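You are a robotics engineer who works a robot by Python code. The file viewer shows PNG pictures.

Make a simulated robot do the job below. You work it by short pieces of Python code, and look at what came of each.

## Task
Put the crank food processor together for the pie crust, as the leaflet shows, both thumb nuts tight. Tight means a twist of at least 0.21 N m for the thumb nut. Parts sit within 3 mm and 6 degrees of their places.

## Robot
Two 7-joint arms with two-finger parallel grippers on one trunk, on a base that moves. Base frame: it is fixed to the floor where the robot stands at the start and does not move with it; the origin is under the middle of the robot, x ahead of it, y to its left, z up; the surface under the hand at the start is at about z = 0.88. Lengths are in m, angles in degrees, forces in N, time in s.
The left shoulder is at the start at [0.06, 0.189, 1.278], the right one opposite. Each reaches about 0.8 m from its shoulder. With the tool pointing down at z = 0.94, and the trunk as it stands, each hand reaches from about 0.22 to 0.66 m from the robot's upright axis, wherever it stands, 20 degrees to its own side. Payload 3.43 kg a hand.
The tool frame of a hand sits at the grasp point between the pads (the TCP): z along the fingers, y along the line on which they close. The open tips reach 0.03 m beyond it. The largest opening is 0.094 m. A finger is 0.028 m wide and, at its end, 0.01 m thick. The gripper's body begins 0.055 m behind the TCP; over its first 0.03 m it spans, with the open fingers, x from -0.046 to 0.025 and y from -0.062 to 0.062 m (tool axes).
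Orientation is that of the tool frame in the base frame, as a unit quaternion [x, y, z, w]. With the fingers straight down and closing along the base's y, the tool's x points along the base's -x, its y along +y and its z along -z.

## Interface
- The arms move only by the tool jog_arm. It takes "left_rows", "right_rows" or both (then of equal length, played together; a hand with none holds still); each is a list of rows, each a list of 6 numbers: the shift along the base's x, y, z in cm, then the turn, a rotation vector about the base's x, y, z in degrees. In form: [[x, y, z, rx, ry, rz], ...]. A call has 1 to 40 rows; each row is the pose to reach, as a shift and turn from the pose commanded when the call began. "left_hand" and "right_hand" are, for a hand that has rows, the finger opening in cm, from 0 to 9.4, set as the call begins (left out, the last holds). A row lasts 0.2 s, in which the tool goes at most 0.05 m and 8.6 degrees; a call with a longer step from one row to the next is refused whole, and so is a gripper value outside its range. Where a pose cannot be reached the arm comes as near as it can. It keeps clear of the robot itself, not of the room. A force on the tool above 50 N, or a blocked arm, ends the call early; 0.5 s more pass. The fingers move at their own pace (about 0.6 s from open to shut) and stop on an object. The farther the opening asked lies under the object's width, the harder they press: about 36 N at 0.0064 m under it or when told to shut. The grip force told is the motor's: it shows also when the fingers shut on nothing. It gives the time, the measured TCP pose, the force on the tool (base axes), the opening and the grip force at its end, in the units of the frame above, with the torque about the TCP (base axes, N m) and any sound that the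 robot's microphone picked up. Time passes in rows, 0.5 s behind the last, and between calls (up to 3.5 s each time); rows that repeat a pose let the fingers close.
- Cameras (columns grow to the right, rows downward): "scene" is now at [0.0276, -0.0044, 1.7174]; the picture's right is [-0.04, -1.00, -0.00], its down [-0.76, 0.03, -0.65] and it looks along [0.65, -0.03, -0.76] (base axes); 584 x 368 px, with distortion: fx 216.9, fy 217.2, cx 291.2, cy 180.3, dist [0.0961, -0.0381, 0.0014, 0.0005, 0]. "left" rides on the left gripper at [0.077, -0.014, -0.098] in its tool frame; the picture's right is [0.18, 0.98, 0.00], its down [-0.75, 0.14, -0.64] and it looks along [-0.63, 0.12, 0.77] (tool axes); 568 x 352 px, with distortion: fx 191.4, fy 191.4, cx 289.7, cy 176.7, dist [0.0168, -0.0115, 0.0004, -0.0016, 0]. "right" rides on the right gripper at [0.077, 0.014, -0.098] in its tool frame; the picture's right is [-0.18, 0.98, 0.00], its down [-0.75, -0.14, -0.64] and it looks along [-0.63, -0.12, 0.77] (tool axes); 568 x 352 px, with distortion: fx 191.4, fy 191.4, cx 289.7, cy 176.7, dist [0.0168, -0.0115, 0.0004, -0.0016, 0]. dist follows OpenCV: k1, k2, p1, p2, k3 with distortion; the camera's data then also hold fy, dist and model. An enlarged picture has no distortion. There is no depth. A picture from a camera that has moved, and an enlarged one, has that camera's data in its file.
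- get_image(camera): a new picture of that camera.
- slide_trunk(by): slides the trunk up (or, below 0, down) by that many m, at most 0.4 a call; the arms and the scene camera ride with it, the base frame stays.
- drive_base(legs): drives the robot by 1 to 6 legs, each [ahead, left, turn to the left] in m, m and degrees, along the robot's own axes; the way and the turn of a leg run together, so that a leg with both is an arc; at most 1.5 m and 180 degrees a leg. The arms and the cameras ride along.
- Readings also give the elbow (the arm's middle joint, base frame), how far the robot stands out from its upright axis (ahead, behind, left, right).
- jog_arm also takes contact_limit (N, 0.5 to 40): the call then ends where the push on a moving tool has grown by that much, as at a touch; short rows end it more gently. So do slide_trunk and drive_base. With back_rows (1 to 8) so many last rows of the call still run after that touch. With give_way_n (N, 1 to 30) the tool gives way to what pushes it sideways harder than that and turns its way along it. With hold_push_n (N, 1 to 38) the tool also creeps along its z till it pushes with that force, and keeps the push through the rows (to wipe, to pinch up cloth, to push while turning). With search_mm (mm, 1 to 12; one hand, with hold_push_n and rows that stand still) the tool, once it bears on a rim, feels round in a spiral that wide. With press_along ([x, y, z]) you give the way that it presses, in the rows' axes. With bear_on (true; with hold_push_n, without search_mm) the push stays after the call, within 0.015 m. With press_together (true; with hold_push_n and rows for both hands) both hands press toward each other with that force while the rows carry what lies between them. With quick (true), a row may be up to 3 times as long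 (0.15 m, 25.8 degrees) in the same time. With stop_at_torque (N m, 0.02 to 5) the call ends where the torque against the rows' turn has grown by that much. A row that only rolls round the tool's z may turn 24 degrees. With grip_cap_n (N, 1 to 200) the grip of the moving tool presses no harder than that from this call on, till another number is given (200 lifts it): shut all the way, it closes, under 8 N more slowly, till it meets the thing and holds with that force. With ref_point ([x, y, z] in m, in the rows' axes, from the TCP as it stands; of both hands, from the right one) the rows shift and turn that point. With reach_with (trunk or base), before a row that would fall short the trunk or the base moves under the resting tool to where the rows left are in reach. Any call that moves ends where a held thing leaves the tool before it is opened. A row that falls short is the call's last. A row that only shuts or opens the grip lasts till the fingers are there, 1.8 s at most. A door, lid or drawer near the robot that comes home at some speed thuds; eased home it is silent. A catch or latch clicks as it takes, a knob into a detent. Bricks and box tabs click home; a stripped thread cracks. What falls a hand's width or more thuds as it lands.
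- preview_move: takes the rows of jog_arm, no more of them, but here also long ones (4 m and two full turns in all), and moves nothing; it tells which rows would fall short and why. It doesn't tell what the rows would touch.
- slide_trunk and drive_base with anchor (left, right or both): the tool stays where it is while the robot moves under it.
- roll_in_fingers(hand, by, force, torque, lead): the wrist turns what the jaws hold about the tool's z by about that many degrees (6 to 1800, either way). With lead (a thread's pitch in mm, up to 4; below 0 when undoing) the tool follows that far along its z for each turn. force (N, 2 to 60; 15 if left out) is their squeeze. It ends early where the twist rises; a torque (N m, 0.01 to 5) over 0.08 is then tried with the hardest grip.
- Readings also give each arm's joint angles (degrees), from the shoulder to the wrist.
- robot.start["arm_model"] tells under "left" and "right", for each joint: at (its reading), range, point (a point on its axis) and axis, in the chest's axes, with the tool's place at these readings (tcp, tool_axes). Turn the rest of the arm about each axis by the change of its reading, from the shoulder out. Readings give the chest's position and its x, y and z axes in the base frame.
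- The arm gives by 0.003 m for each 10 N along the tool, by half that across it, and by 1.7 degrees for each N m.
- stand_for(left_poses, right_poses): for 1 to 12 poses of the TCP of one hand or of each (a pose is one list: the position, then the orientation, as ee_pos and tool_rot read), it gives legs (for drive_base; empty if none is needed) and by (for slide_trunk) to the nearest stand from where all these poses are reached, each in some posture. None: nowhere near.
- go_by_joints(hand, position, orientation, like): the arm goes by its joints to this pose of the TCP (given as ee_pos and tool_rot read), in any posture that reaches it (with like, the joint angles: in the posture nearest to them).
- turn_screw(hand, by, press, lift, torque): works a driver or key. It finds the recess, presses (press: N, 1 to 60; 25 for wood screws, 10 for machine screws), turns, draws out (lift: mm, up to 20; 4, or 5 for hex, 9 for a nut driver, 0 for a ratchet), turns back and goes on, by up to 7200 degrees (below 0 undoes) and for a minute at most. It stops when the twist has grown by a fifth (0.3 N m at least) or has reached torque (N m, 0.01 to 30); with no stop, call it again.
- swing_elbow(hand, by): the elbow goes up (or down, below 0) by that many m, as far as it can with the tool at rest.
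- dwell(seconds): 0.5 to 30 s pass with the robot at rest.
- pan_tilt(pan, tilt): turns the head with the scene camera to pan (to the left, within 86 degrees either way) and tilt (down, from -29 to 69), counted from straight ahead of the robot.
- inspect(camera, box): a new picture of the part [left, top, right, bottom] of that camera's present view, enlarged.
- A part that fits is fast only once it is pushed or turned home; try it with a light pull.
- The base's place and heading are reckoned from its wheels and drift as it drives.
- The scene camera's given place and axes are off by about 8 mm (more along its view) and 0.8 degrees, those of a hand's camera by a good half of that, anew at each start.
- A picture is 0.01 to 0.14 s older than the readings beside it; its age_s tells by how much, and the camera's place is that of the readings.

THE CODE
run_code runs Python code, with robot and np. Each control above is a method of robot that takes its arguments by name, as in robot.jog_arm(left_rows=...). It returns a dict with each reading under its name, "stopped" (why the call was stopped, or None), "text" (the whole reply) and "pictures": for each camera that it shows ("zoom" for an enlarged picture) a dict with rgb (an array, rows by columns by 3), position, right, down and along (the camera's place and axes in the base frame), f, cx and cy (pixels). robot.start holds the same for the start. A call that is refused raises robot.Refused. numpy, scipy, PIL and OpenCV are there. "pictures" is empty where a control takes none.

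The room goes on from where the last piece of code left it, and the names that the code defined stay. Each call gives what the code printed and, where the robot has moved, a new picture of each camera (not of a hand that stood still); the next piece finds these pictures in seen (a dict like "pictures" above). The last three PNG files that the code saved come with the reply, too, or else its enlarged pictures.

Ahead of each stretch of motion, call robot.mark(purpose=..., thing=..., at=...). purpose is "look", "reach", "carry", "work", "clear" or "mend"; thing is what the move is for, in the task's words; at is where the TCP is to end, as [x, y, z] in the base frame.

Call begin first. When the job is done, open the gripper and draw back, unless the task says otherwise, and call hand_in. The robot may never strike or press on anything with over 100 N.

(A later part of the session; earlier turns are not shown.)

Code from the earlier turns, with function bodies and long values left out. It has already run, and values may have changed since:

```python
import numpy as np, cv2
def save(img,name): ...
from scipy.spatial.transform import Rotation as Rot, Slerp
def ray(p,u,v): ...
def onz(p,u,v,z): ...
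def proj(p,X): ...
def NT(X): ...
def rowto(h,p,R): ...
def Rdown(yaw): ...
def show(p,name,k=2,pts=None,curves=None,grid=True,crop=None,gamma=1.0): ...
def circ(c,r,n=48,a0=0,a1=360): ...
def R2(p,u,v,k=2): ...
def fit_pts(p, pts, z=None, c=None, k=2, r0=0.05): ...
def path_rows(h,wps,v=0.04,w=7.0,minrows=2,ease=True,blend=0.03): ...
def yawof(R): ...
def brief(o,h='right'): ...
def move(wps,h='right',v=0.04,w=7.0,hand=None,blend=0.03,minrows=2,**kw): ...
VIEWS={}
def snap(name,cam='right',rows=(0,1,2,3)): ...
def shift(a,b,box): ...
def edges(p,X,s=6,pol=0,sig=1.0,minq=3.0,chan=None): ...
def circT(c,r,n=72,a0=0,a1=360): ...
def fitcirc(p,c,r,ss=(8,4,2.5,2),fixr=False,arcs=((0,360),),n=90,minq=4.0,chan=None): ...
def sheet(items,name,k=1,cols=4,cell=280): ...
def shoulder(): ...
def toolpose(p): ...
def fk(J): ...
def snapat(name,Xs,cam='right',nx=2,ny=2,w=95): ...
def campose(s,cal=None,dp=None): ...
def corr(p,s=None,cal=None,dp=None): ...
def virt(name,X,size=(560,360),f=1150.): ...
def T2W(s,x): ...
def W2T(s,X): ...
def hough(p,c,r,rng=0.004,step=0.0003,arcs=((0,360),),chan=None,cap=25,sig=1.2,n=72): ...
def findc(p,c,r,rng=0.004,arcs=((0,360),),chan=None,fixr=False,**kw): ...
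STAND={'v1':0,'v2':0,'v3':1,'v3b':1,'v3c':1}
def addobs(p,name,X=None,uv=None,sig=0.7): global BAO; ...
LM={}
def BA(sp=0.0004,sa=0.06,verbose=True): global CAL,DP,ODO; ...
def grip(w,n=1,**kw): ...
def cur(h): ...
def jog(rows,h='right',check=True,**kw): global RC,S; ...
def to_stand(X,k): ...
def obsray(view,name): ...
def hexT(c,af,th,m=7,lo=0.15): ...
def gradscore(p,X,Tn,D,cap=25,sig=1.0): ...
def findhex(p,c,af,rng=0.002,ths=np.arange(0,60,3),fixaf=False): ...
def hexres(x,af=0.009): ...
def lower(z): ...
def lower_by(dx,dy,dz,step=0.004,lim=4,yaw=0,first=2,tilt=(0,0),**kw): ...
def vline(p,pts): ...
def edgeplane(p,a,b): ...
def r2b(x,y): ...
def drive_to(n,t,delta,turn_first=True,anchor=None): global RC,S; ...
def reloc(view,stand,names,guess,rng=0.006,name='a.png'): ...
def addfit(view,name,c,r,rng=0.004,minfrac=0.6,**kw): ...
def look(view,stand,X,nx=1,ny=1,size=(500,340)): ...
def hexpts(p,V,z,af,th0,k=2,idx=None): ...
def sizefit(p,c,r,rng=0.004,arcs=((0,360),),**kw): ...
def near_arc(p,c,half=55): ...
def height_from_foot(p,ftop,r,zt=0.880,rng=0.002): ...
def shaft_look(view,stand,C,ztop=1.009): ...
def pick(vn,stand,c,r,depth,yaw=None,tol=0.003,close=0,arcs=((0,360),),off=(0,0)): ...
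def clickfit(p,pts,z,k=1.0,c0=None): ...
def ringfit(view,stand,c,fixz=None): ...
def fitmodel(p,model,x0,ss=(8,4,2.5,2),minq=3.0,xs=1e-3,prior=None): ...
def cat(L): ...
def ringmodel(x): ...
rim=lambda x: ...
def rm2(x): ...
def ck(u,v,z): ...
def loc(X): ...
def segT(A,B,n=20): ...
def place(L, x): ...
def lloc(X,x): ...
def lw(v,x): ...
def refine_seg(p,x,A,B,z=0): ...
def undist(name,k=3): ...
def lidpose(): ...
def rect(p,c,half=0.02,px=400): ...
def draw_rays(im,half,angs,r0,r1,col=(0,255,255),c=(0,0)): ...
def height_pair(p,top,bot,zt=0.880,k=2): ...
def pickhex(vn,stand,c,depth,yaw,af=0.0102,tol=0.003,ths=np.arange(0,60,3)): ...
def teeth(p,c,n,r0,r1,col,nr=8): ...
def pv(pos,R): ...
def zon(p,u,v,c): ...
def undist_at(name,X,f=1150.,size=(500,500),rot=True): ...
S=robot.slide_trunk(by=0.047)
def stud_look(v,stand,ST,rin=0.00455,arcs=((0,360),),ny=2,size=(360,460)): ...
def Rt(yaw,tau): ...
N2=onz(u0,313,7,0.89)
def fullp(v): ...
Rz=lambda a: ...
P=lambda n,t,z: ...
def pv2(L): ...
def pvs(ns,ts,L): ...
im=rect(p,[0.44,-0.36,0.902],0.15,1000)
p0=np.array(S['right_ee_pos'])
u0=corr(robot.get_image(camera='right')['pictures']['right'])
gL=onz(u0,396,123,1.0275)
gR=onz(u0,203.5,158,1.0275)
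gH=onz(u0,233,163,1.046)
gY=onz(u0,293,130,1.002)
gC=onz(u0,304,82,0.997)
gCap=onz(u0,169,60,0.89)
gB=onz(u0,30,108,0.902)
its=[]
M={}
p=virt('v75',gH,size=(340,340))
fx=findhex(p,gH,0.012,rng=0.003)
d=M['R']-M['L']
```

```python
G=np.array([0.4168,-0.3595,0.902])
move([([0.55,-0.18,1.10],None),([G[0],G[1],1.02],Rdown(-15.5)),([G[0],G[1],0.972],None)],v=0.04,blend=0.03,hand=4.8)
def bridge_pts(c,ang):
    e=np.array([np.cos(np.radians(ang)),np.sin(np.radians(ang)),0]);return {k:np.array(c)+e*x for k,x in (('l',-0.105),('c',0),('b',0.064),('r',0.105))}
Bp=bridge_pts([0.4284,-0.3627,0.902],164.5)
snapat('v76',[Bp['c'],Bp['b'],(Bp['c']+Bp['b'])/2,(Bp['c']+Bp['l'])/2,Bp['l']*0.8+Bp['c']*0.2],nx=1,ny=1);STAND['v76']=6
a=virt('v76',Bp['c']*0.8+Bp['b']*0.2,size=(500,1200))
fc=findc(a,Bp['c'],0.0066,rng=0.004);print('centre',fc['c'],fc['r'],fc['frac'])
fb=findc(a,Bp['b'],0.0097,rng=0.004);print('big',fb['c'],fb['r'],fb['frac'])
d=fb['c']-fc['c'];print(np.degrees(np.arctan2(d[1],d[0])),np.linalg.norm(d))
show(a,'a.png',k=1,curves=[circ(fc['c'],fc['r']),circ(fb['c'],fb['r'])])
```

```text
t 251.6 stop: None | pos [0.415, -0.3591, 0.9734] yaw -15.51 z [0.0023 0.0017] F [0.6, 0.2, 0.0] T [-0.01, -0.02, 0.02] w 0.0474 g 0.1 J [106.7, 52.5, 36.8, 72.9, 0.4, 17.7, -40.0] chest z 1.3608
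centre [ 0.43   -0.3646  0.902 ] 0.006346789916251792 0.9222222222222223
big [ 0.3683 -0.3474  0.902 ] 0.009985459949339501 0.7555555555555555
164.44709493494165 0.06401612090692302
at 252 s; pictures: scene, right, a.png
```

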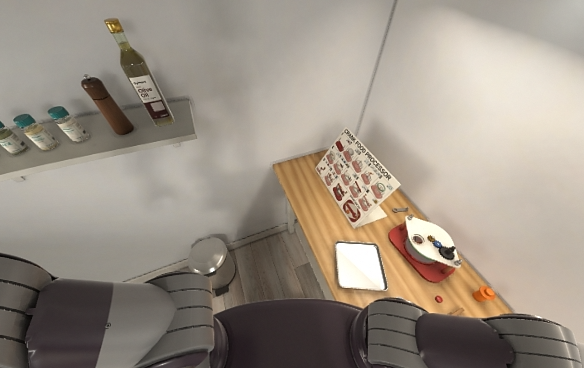

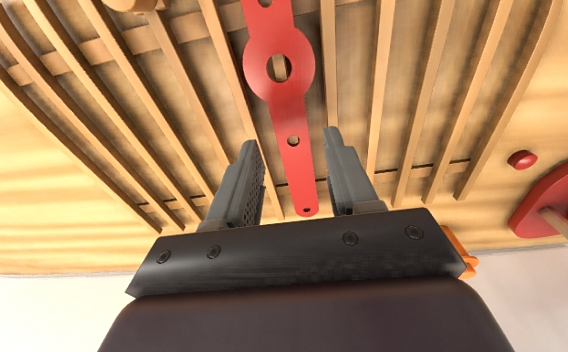

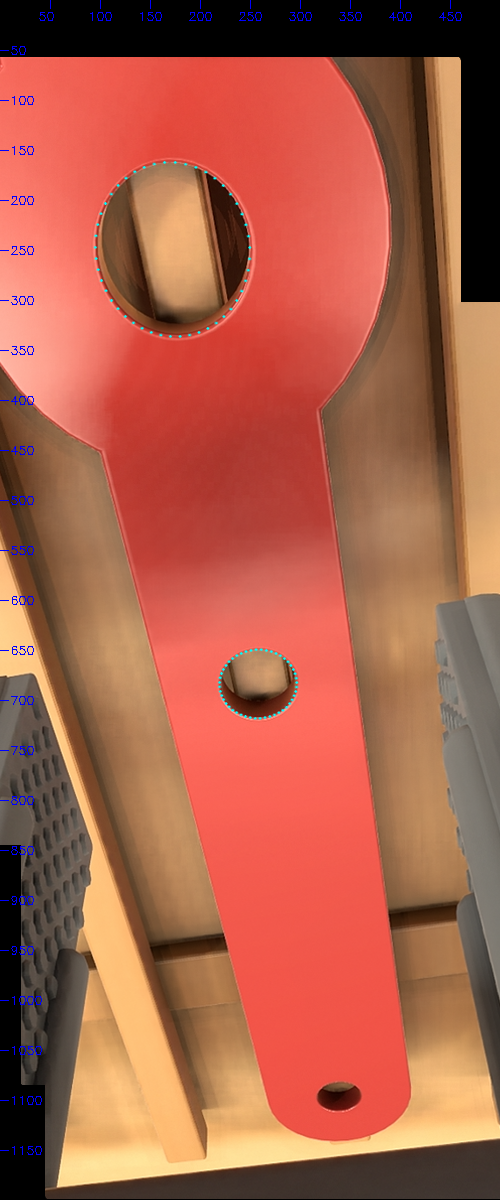

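```python
fl=findc(a,onz(a,339,1096,0.902),0.0049,rng=0.002);print('far',fl['c'],fl['r'],fl['frac'],np.linalg.norm(fl['c']-fc['c']))
def bmodel(x,hw=0.016,parts='lcbe'):
    L=[]
    if 'l' in parts: L.append(circT([-0.105,0,0],0.005,24))
    if 'c' in parts: L.append(circT([0,0,0],0.0065,30))
    if 'b' in parts: L.append(circT([0.064,0,0],0.0101,40))
    if 'r' in parts: L.append(circT([0.105,0,0],0.005,24))
    if 'e' in parts:
        for s in (-1,1): L.append(segT(np.array([-0.10,s*hw,0]),np.array([0.036,s*hw,0]),40))
    return place(L,x)
x,fr=fitmodel(a,bmodel,[*fc['c'],np.radians(164.45)],ss=(6,4,2.5,2));print(x,np.degrees(x[3]),fr)
e=np.array([np.cos(x[3]),np.sin(x[3]),0]);nrm=np.array([-e[1],e[0],0])
p=fullp('v76')
for uv in ((240,125),(247,125),(328,100),(337,100),(320,20),(334,20),(202,10),(213,10)):
    X=onz(p,*uv,0.896)-x[:3];print(uv,round(X@e,4),round(X@nrm,4))
b=virt('v57',[0.46,-0.37,0.902],size=(1300,560))
A=onz(b,600,204,0.902);print('thickness',0.902-zon(b,595,184,A)[2] if False else '')
show(b,'b.png',k=4,crop=(520,130,760,260),curves=[np.array([A+e*s-[0,0,dz] for s in np.linspace(-0.015,0.015,20)]) for dz in (0,0.006,0.008)])
show(a,'a.png',k=1,curves=[bmodel(x)[0]])
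```

```text
far [ 0.5306 -0.3927  0.902 ] 0.004832888001656988 1.0 0.10446737139683286
[ 0.4302 -0.3647  0.9013  2.8694] 164.40679519142617 0.8333333333333334
(240, 125) 0.0234 0.0479
(247, 125) 0.0222 0.0413
(328, 100) 0.0316 -0.0368
(337, 100) 0.0301 -0.0446
(320, 20) 0.0875 -0.0345
(334, 20) 0.0857 -0.0441
(202, 10) 0.1075 0.0443
(213, 10) 0.1061 0.0369
thickness
at 252 s; pictures: b.png, a.png
```

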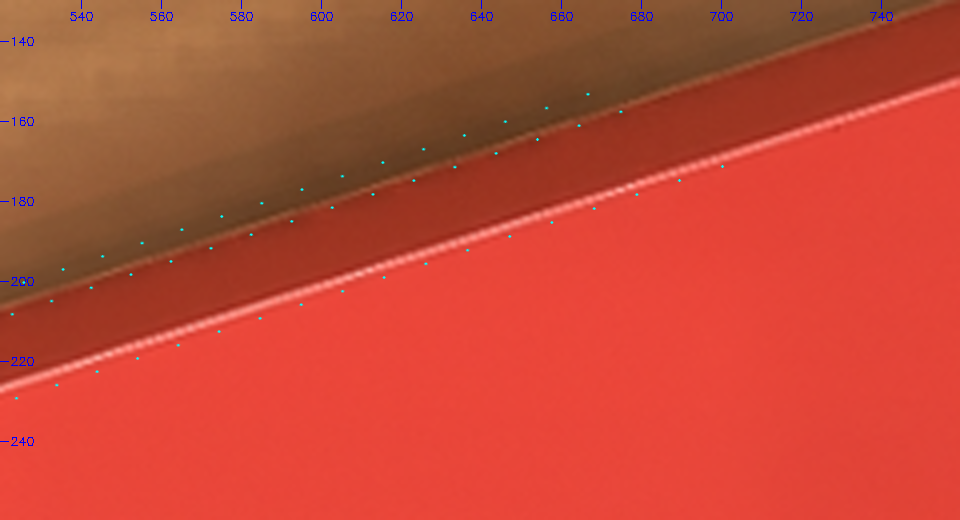

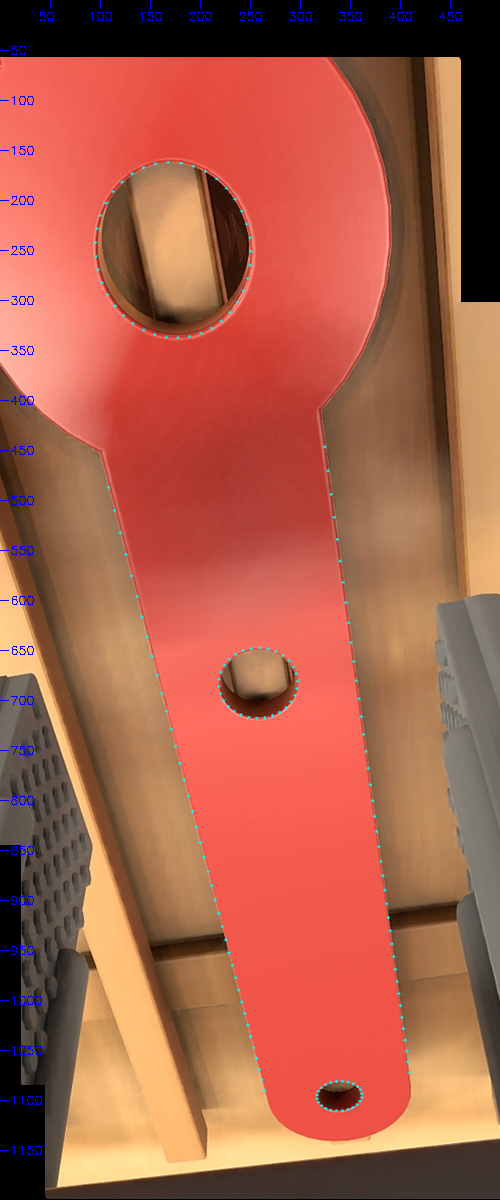

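```python
G=x[:3]+e*0.012;yw=np.degrees(x[3])-180
move([([G[0],G[1],0.95],Rdown(yw)),([G[0],G[1],0.9013+0.022],None)],v=0.018,blend=0.008,hand=4.2)
def blook(v,stand,x0,parts='cbe',extra=True):
    Bp=bridge_pts(x0[:3],np.degrees(x0[3]))
    snapat(v,[Bp['c'],Bp['b'],(Bp['c']+Bp['b'])/2,Bp['l']*0.35+Bp['c']*0.65],nx=1,ny=1);STAND[v]=stand
    a=virt(v,Bp['c']*0.7+Bp['b']*0.3,size=(560,1200))
    x,fr=fitmodel(a,lambda x:bmodel(x,parts=parts),x0,ss=(12,6,4,2.5,2));print('bridge',x[:3],round(np.degrees(x[3]),2),round(fr,2),'tool',W2T(S,x[:3]),round(np.degrees(x[3])-yawof(Rot.from_quat(S['right_tool_rot'])),2))
    show(a,'a.png',k=1,curves=[bmodel(x,parts=parts)[0]]);return a,x
a,x1=blook('v77',6,x)
q=W2T(S,x1[:3])
if abs(q[1])<0.0025 and 0.019<q[2]<0.0245:
    grip(0);a,x1=blook('v78',6,x1)
```

```text
t 252.9 stop: None | pos [0.4208, -0.3613, 0.9211] yaw -15.52 z [0.0025 0.0037] F [-0.6, -0.6, -0.5] T [-0.01, -0.03, -0.03] w 0.0412 g 0.1 J [106.4, 63.2, 35.0, 64.7, 0.5, 17.1, -39.8] chest z 1.3608
bridge [ 0.4312 -0.3636  0.9002] 164.4 0.73 tool [-0.0106  0.0005  0.0209] 179.91
t 253.7 stop: None | pos [0.4203, -0.3618, 0.9212] yaw -15.63 z [0.0028 0.0057] F [-0.8, 0.6, 1.4] T [-0.02, -0.2, 0.07] w 0.0313 g 35.7 J [106.6, 63.2, 34.9, 64.7, 0.8, 17.3, -40.3] chest z 1.3608
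bridge [ 0.4305 -0.3644  0.9004] 164.37 0.54 tool [-0.0105  0.0001  0.0208] 180.0
at 254 s; pictures: scene, right, a.png
```

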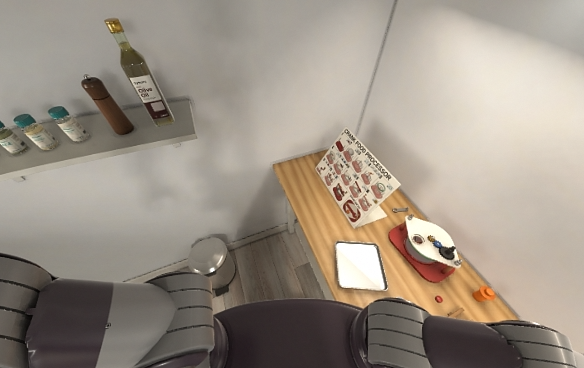

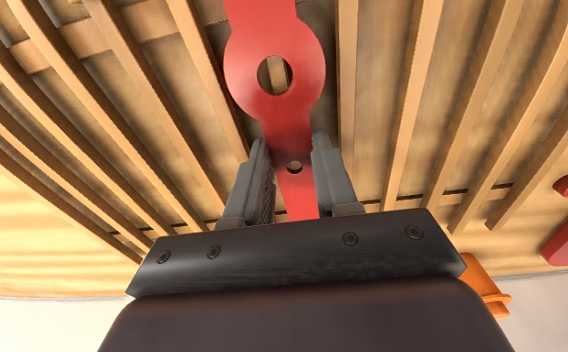

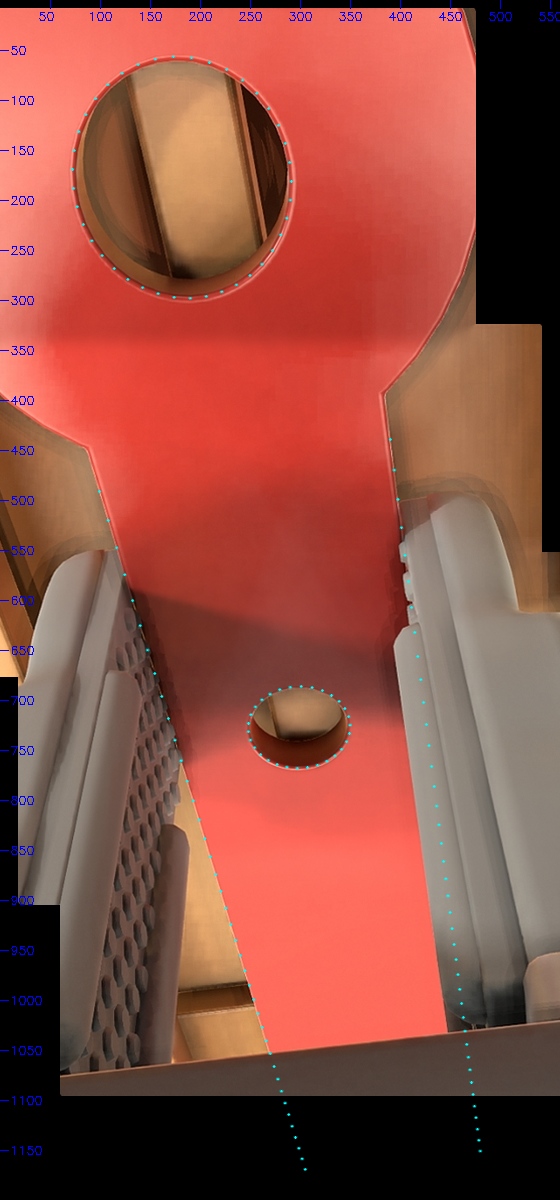

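```python
HP=W2T(S,x1[:3]);CA=(M['L']+M['R'])/2;yw=77.81
tg=CA-Rdown(yw).apply([HP[0],HP[1],0])
robot.mark(purpose='carry',thing='bridge',at=[tg[0],tg[1],1.033])
p0=np.array(S['right_ee_pos'])
move([([p0[0],p0[1],0.99],None),([0.52,-0.22,1.10],Rdown(30)),([tg[0],tg[1],1.105],Rdown(yw)),([tg[0],tg[1],1.088],None)],v=0.034,w=7,blend=0.022)
x0=np.r_[T2W(S,HP),np.radians(yawof(Rot.from_quat(S['right_tool_rot']))+180)]
a,x2=blook('v79',6,x0)
```

```text
t 258.9 stop: None | pos [0.6977, -0.0079, 1.0897] yaw 77.66 z [0.0034 0.0053] F [0.3, 0.9, -0.6] T [0.01, -0.04, 0.0] w 0.0313 g 36.1 J [49.5, 54.8, 20.5, 58.9, 0.5, 45.6, -76.2] chest z 1.3604
bridge [0.6998 0.0024 1.0695] 257.59 0.47 tool [-0.0104  0.0002  0.0203] 179.93
at 259 s; pictures: scene, right, a.png
```

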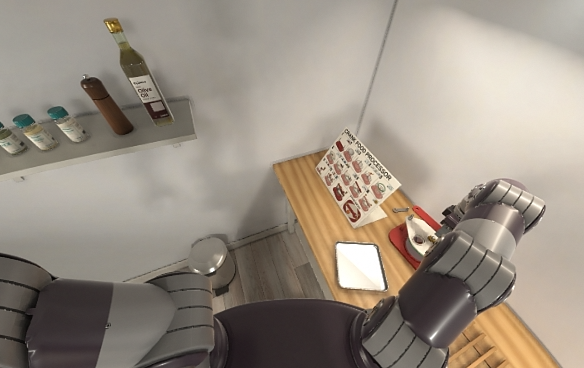

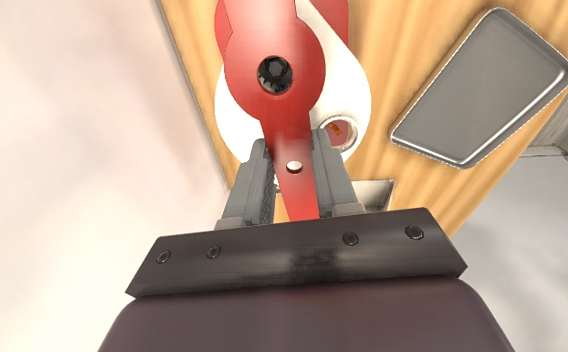

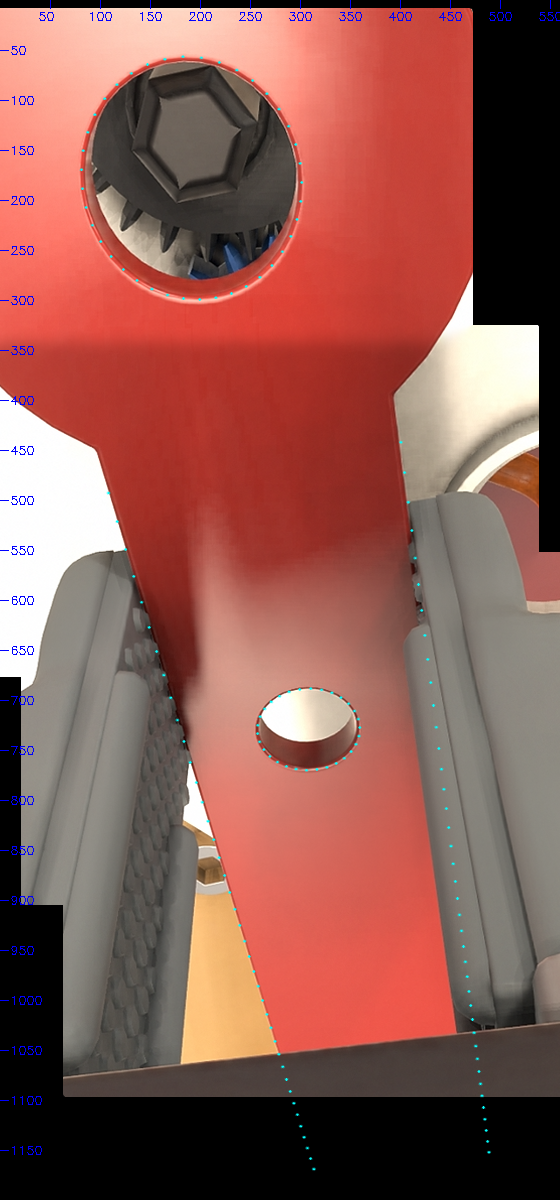

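```python
snapat('v79',[M['collar']],nx=1,ny=1)
fx=findhex(a,M['hex'],0.012,rng=0.003,ths=np.arange(42,54,2));print('hex',fx['c'],fx['af'],fx['th'],fx['frac'],fx['c']-M['hex'])
c=virt('v79',M['collar'],size=(400,400));fcl=findc(c,M['collar'],0.02153,rng=0.003,arcs=((140,310),),fixr=True);print('collar',fcl['c'],fcl['r'],fcl['frac'],fcl['c']-M['collar'])
sheet([(a,[fx['curve']],'hex',fx['c']),(c,[circ(fcl['c'],fcl['r'])],'collar',fcl['c'])],'a.png',cols=2,cell=400)
Bp=bridge_pts(x2[:3],np.degrees(x2[3]));dl=fx['c']-M['hex']
print('R',M['R']+dl-Bp['r'],'L',M['L']+dl-Bp['l'],'stem',fx['c']-Bp['b'])
```

```text
hex [ 0.6874 -0.0603  1.046 ] 0.012153598071644107 47.46305214163397 0.9523809523809523 [0.0011 0.0001 0.    ]
collar [0.6607 0.0336 0.997 ] 0.02153 0.8095238095238095 [0.001  0.0005 0.    ]
R [ 0.002 -0.001 -0.042] L [ 0.0012 -0.0007 -0.042 ] stem [ 0.0013 -0.0001 -0.0235]
at 259 s; pictures: a.png
```

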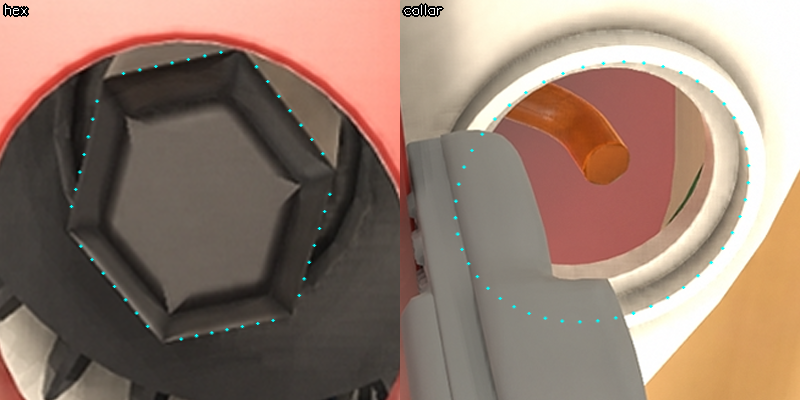

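```python
lower_by(0.0014,-0.0005,0.0595,step=0.004,lim=7,yaw=0.2,first=3)
x0=np.r_[T2W(S,HP),np.radians(yawof(Rot.from_quat(S['right_tool_rot']))+180)]
a,x3=blook('v80',6,x0)
```

```text
t 262.3 stop: None | pos [0.6989, -0.0093, 1.0324] yaw 77.91 z [ 0.0056 -0.0006] F [1.0, 0.3, 5.1] T [0.12, -0.03, 0.0] w 0.0313 g 36.2 J [49.5, 63.4, 20.5, 53.7, -0.1, 41.9, -75.9] chest z 1.3615
sank 0.0573
bridge [0.7011 0.0009 1.0117] 257.83 0.49 tool [-0.0104  0.0001  0.0207] 179.92
at 262 s; pictures: scene, right, a.png
```

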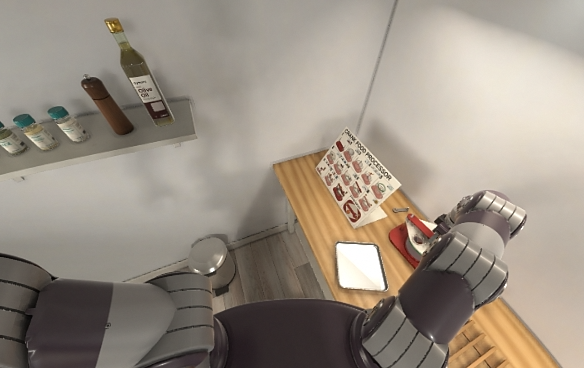

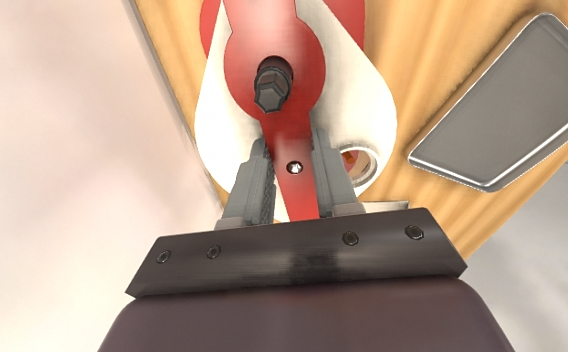

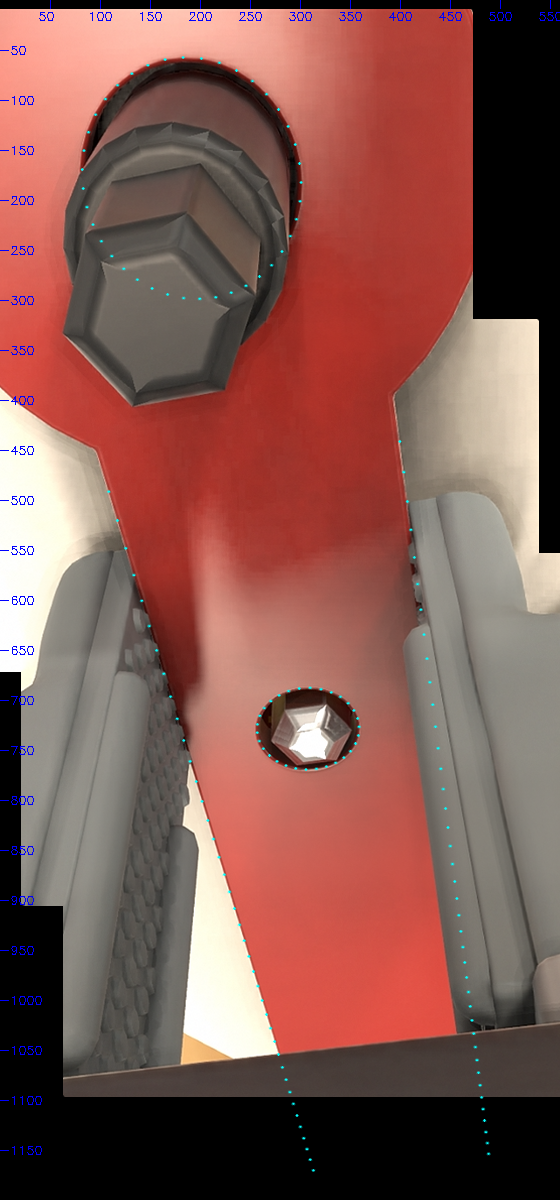

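```python
def polyT(c,af,th,n=12,m=6):
    R_=af/2/np.cos(np.pi/n);V=[np.array(c)+R_*np.array([np.cos(t),np.sin(t),0]) for t in np.radians(th+np.arange(n+1)*360/n)]
    return cat([segT(V[i]*0.85+V[i+1]*0.15,V[i]*0.15+V[i+1]*0.85,m) for i in range(n)])
its=[];rays=[]
for v in ('v68','v69','v71'):
    p=virt(v,N2,size=(520,560));f=findc(p,[0.8765,0.3815,0.89],0.0044,rng=0.004);print(v,f['c'],f['r'],f['frac'],p['position']);its.append((p,[circ(f['c'],f['r'],24)],v,f['c']))
sheet(its,'a.png',cols=3,cell=380)
for v in VIEWS:
    V=VIEWS[v]
    if V['full'].get('fy') and 'right_ee_pos' in V['S']:
        for nm,X in (('nut1',LM['nut1']),('nut2',N2+[0.004,0,0])):
            X=to_stand(X,STAND[v]) if STAND.get(v,0) in ODO else X
            try:
                q=virt(v,X,size=(60,60))
                if q['rgb'].max(axis=2).min()>0 and (X-q['position'])@q['along']>0.03 and q['rgb'][...,0].mean()>q['rgb'][...,2].mean()+60: print(nm,v,STAND.get(v),q['position'].round(3))
            except Exception as e: pass
```

```text
v68 [0.8763 0.3816 0.89  ] 0.004418355734967515 0.9666666666666667 [0.8122 0.3731 1.19  ]
v69 [0.8765 0.3822 0.89  ] 0.00447439253272053 0.9666666666666667 [0.8472 0.394  1.0322]
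v71 [0.876  0.3819 0.89  ] 0.004551331556605773 0.9777777777777777 [0.8471 0.3911 0.9958]
nut1 v11 2 [ 0.206 -0.417  1.105]
nut2 v16 2 [0.618 0.029 1.189]
nut2 v18 3 [0.821 0.298 1.081]
nut2 v68 5 [0.812 0.373 1.19 ]
nut2 v69 5 [0.847 0.394 1.032]
nut2 v71 5 [0.847 0.391 0.996]
at 262 s; pictures: a.png
```

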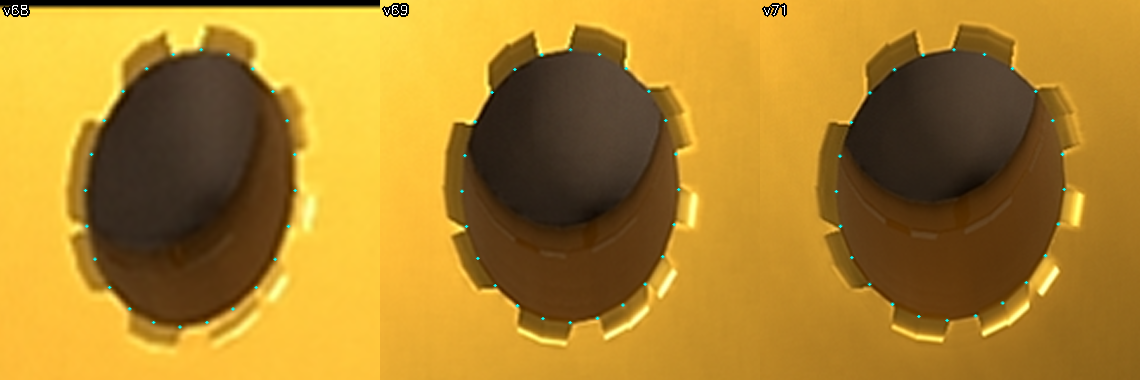

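```python
b18=virt('v18',to_stand([0.882,0.384,0.888],3),size=(420,380));show(b18,'a.png',k=2.5)
b11=virt('v11',to_stand(LM['nut1'],2),size=(300,240));show(b11,'b.png',k=3)
p=fullp('v72');b72=undist_at('v72',[0.8763,0.3818,0.888],f=6000,size=(600,400));show(b72,'c.png',k=1)
```

```text
at 262 s; pictures: a.png, b.png, c.png
```

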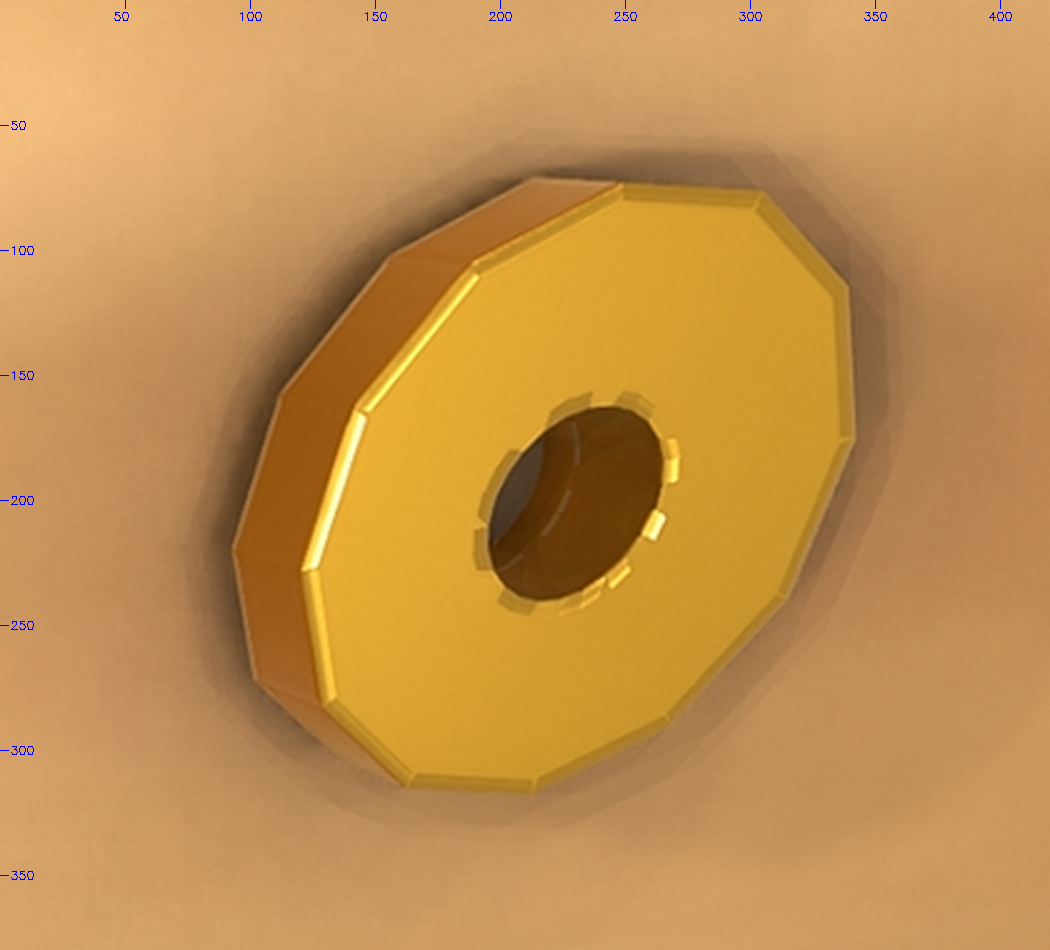

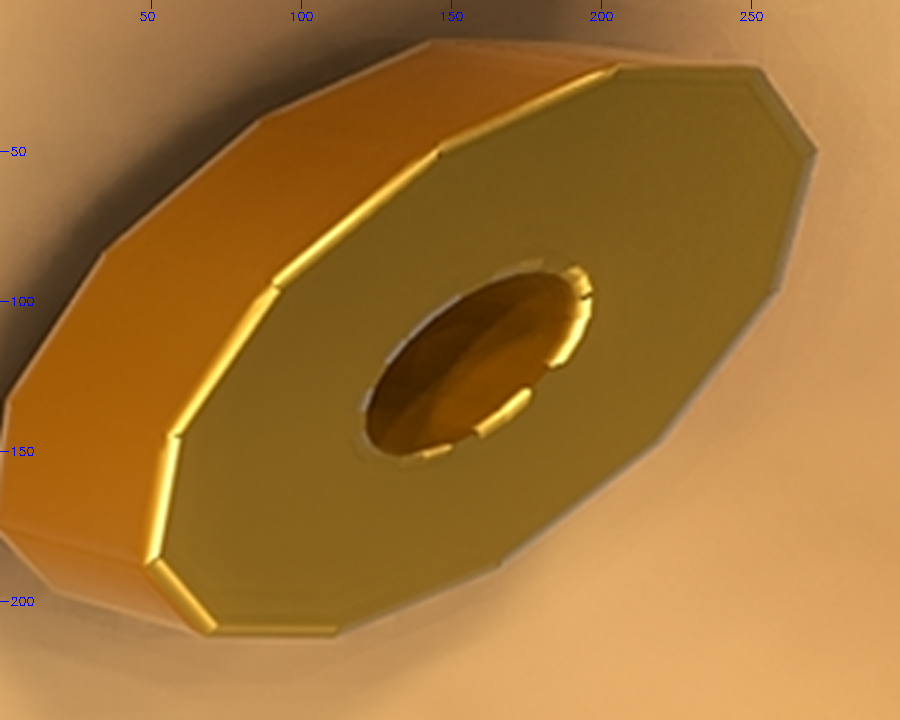

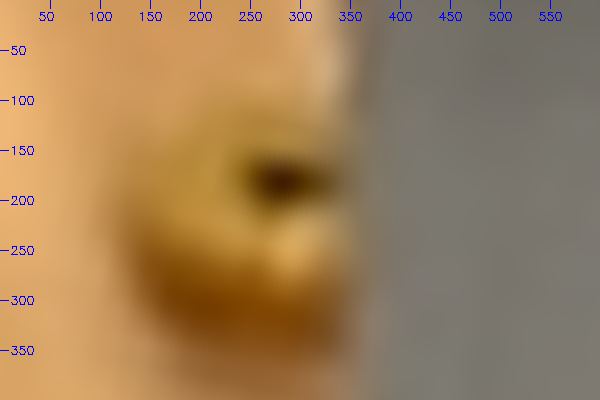

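```python
for p,pairs,cuv,vs in ((b18,[((143,165),(112,158)),((122,228),(94,220))],(231,201),[(143,165),(122,228),(190,105),(248,74),(305,77),(339,115),(342,175),(314,239)]),(b11,[((91,95),(35,83)),((145,50),(86,40))],(157,121),[(91,95),(145,50),(205,21),(57,145),(258,97),(219,149)])):
    hs=[zon(p,*t,onz(p,*b,0.8805))[2] for t,b in pairs];print('top z',hs)
    z=np.mean(hs)+0.0004;c=onz(p,*cuv,z);print('centre',c)
    for uv in vs:
        X=onz(p,*uv,z-0.0004)-c;print(round(np.hypot(*X[:2]),4),round(np.degrees(np.arctan2(X[1],X[0]))%30,1),end=' | ')
    print()
print(ODO, M['L'],M['R'])
p0=np.array(S['right_ee_pos'])
robot.mark(purpose='clear',thing='bridge',at=[p0[0],p0[1],1.09])
jog([[0]*6]+path_rows('right',[(p0+[0,0,0.058],None)],v=0.035),right_hand=4.2)
```

```text
top z [np.float64(0.8910228427653045), np.float64(0.8904092099422286)]
centre [0.881  0.3777 0.8911]
0.0138 16.4 | 0.014 16.3 | 0.014 15.0 | 0.014 15.8 | 0.0141 14.7 | 0.0142 14.6 | 0.0143 14.9 | 0.0142 15.0 | 
top z [np.float64(0.8906930664397986), np.float64(0.8905843360427952)]
centre [ 0.2329 -0.1767  0.891 ]
0.0137 17.3 | 0.0137 16.8 | 0.0141 16.4 | 0.0136 17.9 | 0.0143 16.2 | 0.0146 16.2 | 
{2: array([-0.0001, -0.0012, -0.0003]), 3: array([-0.0023, -0.0076,  0.001 ]), 4: array([0.0022, 0.0054, 0.0093])} [0.7226 0.1041 1.0275] [ 0.6782 -0.1013  1.0275]
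t 264.3 stop: None | pos [0.6988, -0.007, 1.0887] yaw 77.98 z [ 0.0028 -0.0003] F [0.2, 1.2, -0.2] T [-0.02, 0.01, -0.02] w 0.0421 g 0.2 J [49.4, 55.4, 20.3, 58.3, 0.0, 45.7, -75.8] chest z 1.361
at 264 s; pictures: scene, right
```

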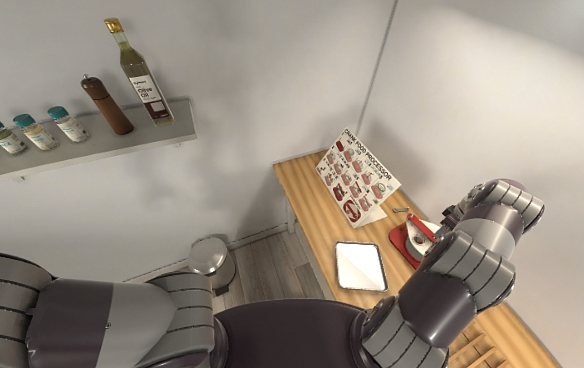

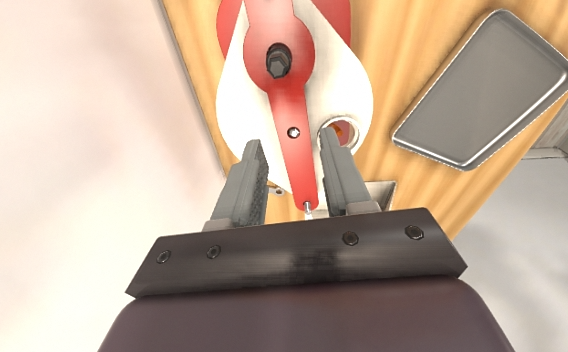

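```python
p=virt('v59',[0.5961,-0.512,0.912],size=(500,500));s=VIEWS['v59']['S']
def ontool(p,s,u,v,x=0.014):
    o,d=ray(p,u,v);o2=W2T(s,o);d2=Rot.from_quat(s['right_tool_rot']).inv().apply(d);return o2+d2*(x-o2[0])/d2[0]
print(s['right_width'])
for uv in ((277,190),(303,186),(340,181),(365,200),(387,304),(420,305),(445,430),(470,500),(173,209),(148,211),(110,215),(90,245),(78,346),(31,364),(8,440)):
    print(uv,ontool(p,s,*uv).round(4),ontool(p,s,*uv,x=0.011).round(4))
q=fullp('v59')
for uv in ((323,152),(326,170),(333,200),(339,210),(255,162),(251,185),(244,210)): print(uv,ontool(q,s,*uv).round(4))
show(q,'a.png',k=7,crop=(220,110,360,240))
```

```text
0.0106
(277, 190) [0.014  0.0063 0.0295] [0.011  0.006  0.0355]
(303, 186) [0.014  0.0095 0.0294] [0.011  0.0093 0.0354]
(340, 181) [0.014  0.0139 0.0291] [0.011  0.0139 0.0351]
(365, 200) [0.014  0.0164 0.0234] [0.011  0.0165 0.0291]
(387, 304) [0.014  0.0167 0.0011] [0.011  0.0168 0.0058]
(420, 305) [0.014  0.0198 0.    ] [0.011  0.0201 0.0046]
(445, 430) [ 0.014   0.0196 -0.0197] [ 0.011   0.0199 -0.016 ]
(470, 500) [ 0.014   0.0203 -0.0288] [ 0.011   0.0206 -0.0255]
(173, 209) [ 0.014  -0.0063  0.0291] [ 0.011  -0.0073  0.0351]
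(148, 211) [ 0.014  -0.0095  0.0297] [ 0.011  -0.0106  0.0358]
(110, 215) [ 0.014  -0.0143  0.0304] [ 0.011  -0.0156  0.0364]
(90, 245) [ 0.014  -0.0161  0.0236] [ 0.011  -0.0175  0.0293]
(78, 346) [ 0.014  -0.0152  0.0022] [ 0.011  -0.0165  0.007 ]
(31, 364) [ 0.014  -0.0199  0.0002] [ 0.011  -0.0215  0.0049]
(8, 440) [ 0.014  -0.0204 -0.0121] [ 0.011  -0.022  -0.0081]
(323, 152) [ 0.014   0.0208 -0.0011]
(326, 170) [ 0.014   0.0202 -0.0182]
(333, 200) [ 0.014   0.0202 -0.0393]
(339, 210) [ 0.014   0.0217 -0.0451]
(255, 162) [ 0.014  -0.0206 -0.0006]
(251, 185) [ 0.014  -0.0196 -0.0218]
(244, 210) [ 0.014  -0.0201 -0.0387]
at 264 s; pictures: a.png
```

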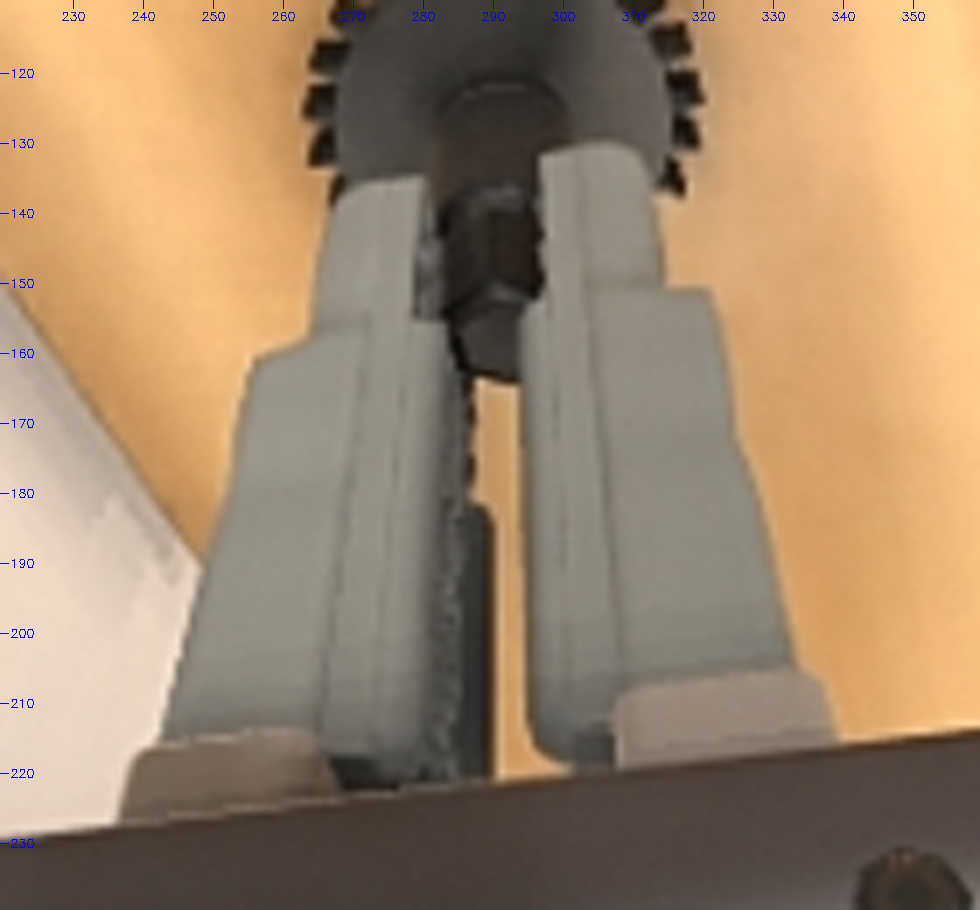

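```python
N1=np.array([0.236,-0.174,0.8908])
robot.mark(purpose='reach',thing='thumb nut',at=[N1[0],N1[1],0.913])
move([([0.58,-0.07,1.09],None),([0.36,-0.17,1.04],Rdown(68)),([N1[0]+0.005,N1[1],1.0],Rdown(62.4)),([N1[0],N1[1],0.955],None)],v=0.036,blend=0.025)
def nutfit(a,c,th=None,rng=0.005):
    f=findc(a,c,0.0045,rng=rng)
    best=None
    for t in (np.arange(0,30,3) if th is None else [th]):
        sc=gradscore(a,*polyT(f['c']-[0,0,0.0004],0.027,t),np.zeros((1,3)))[0]
        if best is None or sc>best[0]: best=(sc,t)
    mod=lambda x:polyT([x[0],x[1],f['c'][2]-0.0004],x[2],x[3]*1e4)
    x,fr=fitmodel(a,mod,[*f['c'][:2],0.027,best[1]*1e-4],ss=(4,3,2),minq=2.0,xs=1e-4)
    f.update(c2=np.array([x[0],x[1],c[2]]),af=x[2],th=(x[3]*1e4)%30,curve=mod(x)[0])
    print('nut',f['c'],round(f['r'],5),round(f['frac'],2),'poly',f['c2'],round(f['af'],5),round(f['th'],1),round(fr,2),'tool',W2T(S,f['c']))
    return f
a=look('v81',6,N1);fn=nutfit(a,N1,rng=0.006)
show(a,'a.png',k=2,curves=[circ(fn['c'],fn['r']),fn['curve']])
```

```text
t 269.0 stop: None | pos [0.2352, -0.177, 0.9533] yaw 62.67 z [0.0007 0.0027] F [0.8, 0.3, 0.9] T [-0.03, 0.03, -0.04] w 0.0421 g 0.1 J [122.7, 30.8, 74.0, 97.1, -0.2, -21.9, -133.6] chest z 1.3613
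nut [ 0.2357 -0.1732  0.8908] 0.0044 0.8 poly [ 0.2357 -0.1733  0.8908] 0.02694 2.2 0.46 tool [-0.0035  0.0013  0.0625]
at 269 s; pictures: scene, right, a.png
```

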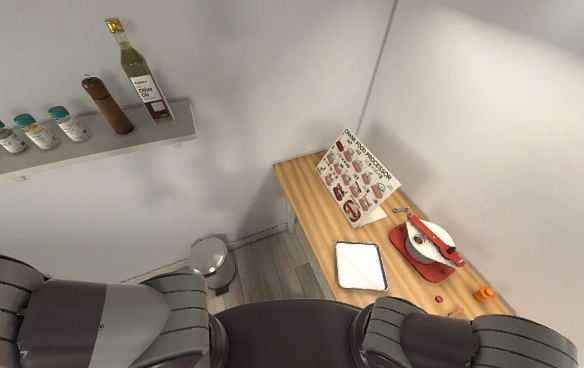

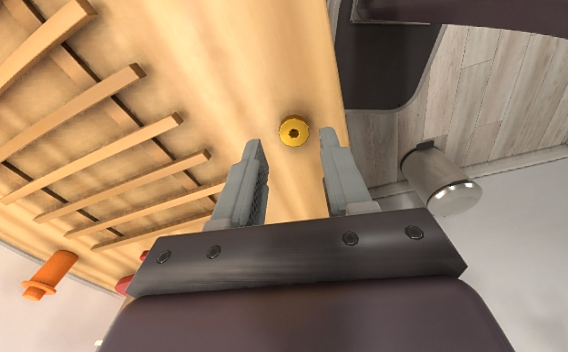

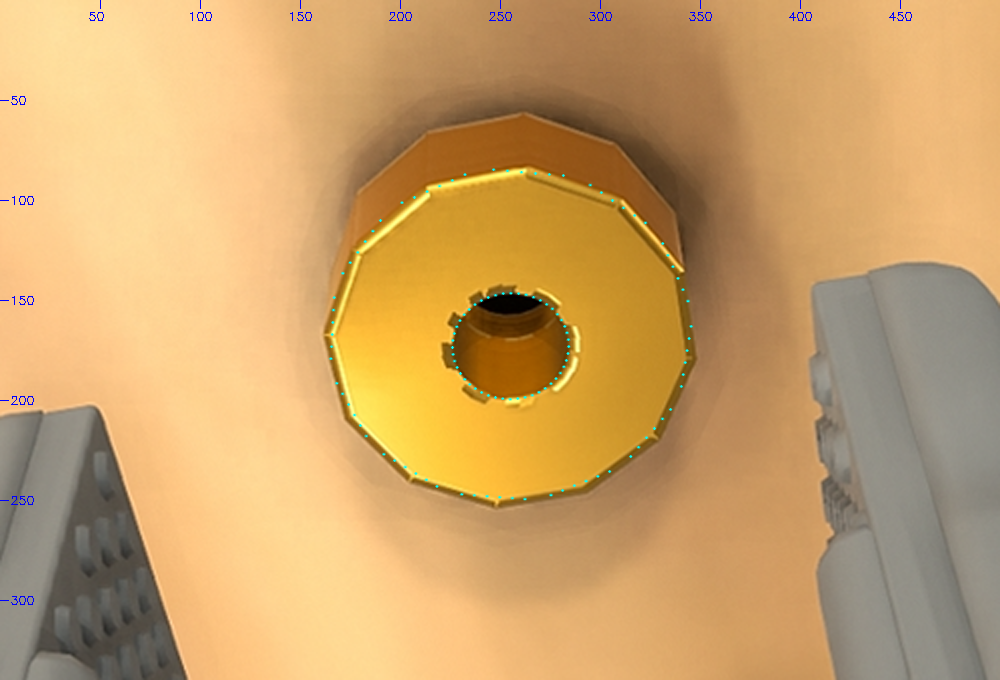

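```python
print([round(np.degrees(np.arctan2(*(onz(a,*uv,0.8904)-fn['c'])[1::-1]))%30,1) for uv in ((264,84),(348,178),(249,254),(162,167),(312,99),(213,93))])
fn=nutfit(a,fn['c'],th=17.4,rng=0.001)
c=fn['c'];yw=fn['th']-15+60
move([([c[0],c[1],0.935],Rdown(yw)),([c[0],c[1],0.8908+0.022],None)],v=0.016,blend=0.008,hand=3.8)
a=look('v82',6,c);fn=nutfit(a,c,th=fn['th'],rng=0.003)
show(a,'a.png',k=2,curves=[circ(fn['c'],fn['r']),fn['curve']])
q=W2T(S,fn['c'])
if abs(q[0])<0.0008 and abs(q[1])<0.002:
    grip(0);a=look('v83',6,c);fn=nutfit(a,fn['c'],th=fn['th'],rng=0.003);show(a,'a.png',k=2,curves=[circ(fn['c'],fn['r']),fn['curve']])
else: print('NOT GRIPPED')
```

```text
[np.float64(17.3), np.float64(18.0), np.float64(19.1), np.float64(18.9), np.float64(16.9), np.float64(18.5)]
nut [ 0.2357 -0.1732  0.8908] 0.0044 0.8 poly [ 0.2355 -0.173   0.8908] 0.02694 18.0 0.82 tool [-0.0035  0.0013  0.0625]
t 270.2 stop: None | pos [0.2372, -0.1726, 0.9135] yaw 63.19 z [0.0024 0.0038] F [0.2, 0.0, -0.2] T [-0.01, 0.03, 0.01] w 0.0378 g 0.0 J [121.9, 40.6, 75.3, 87.8, -0.4, -23.6, -133.2] chest z 1.3613
nut [ 0.2367 -0.1732  0.8908] 0.00463 0.61 poly [ 0.2368 -0.173   0.8908] 0.02704 17.7 0.86 tool [0.0008 0.0002 0.0227]
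NOT GRIPPED
at 270 s; pictures: scene, right, a.png
```

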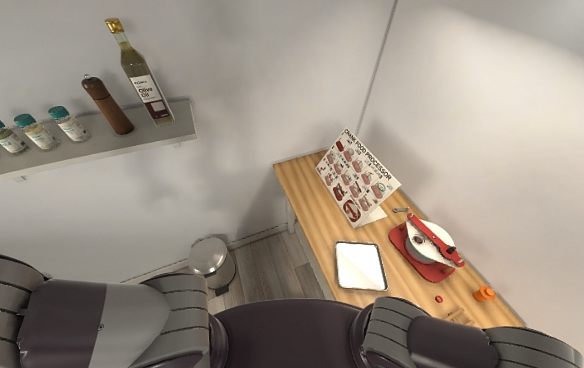

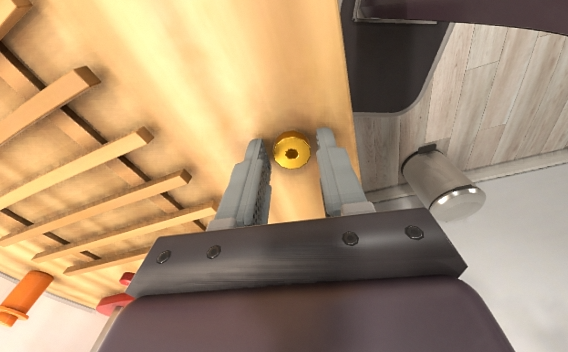

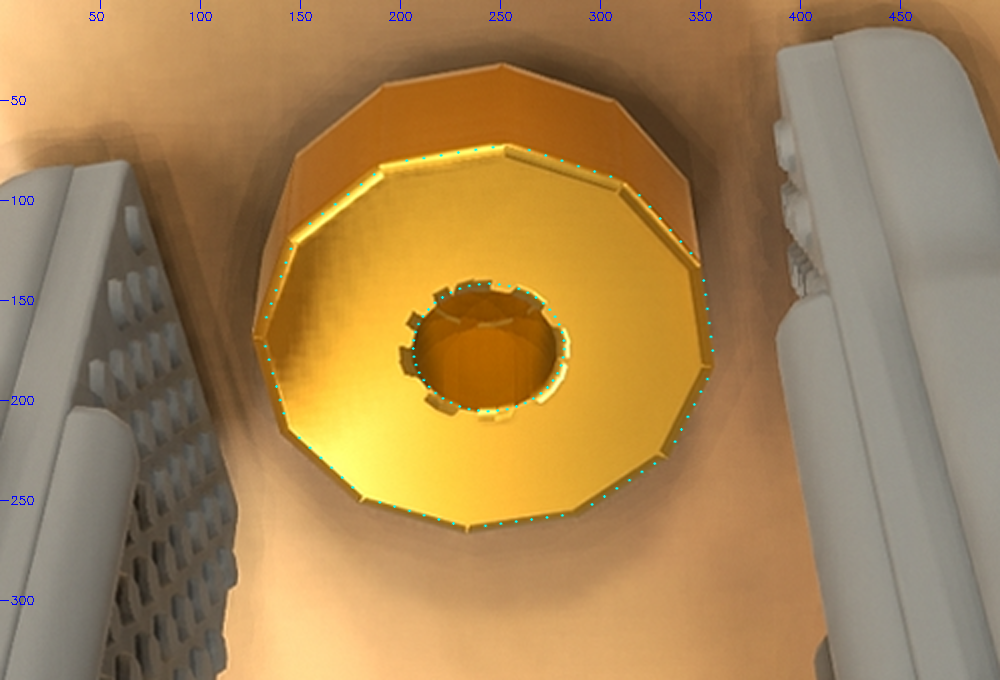

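```python
grip(0);a=look('v83',6,c);fn=nutfit(a,fn['c2'],th=fn['th'],rng=0.002);print(W2T(S,fn['c2']));show(a,'a.png',k=2,curves=[circ(fn['c'],fn['r']),fn['curve']])
```

```text
t 270.8 stop: None | pos [0.2351, -0.1726, 0.9145] yaw 63.19 z [0.0024 0.0038] F [0.5, 0.7, 0.4] T [0.01, 0.0, -0.01] w 0.0263 g 35.9 J [122.4, 40.5, 75.3, 87.9, -0.5, -23.6, -133.6] chest z 1.3613
nut [ 0.2357 -0.1722  0.8908] 0.00447 0.74 poly [ 0.2357 -0.1724  0.8908] 0.02706 18.7 0.64 tool [-0.0005 -0.0004  0.0237]
[-0.0004 -0.0004  0.0237]
at 271 s; pictures: scene, right, a.png
```

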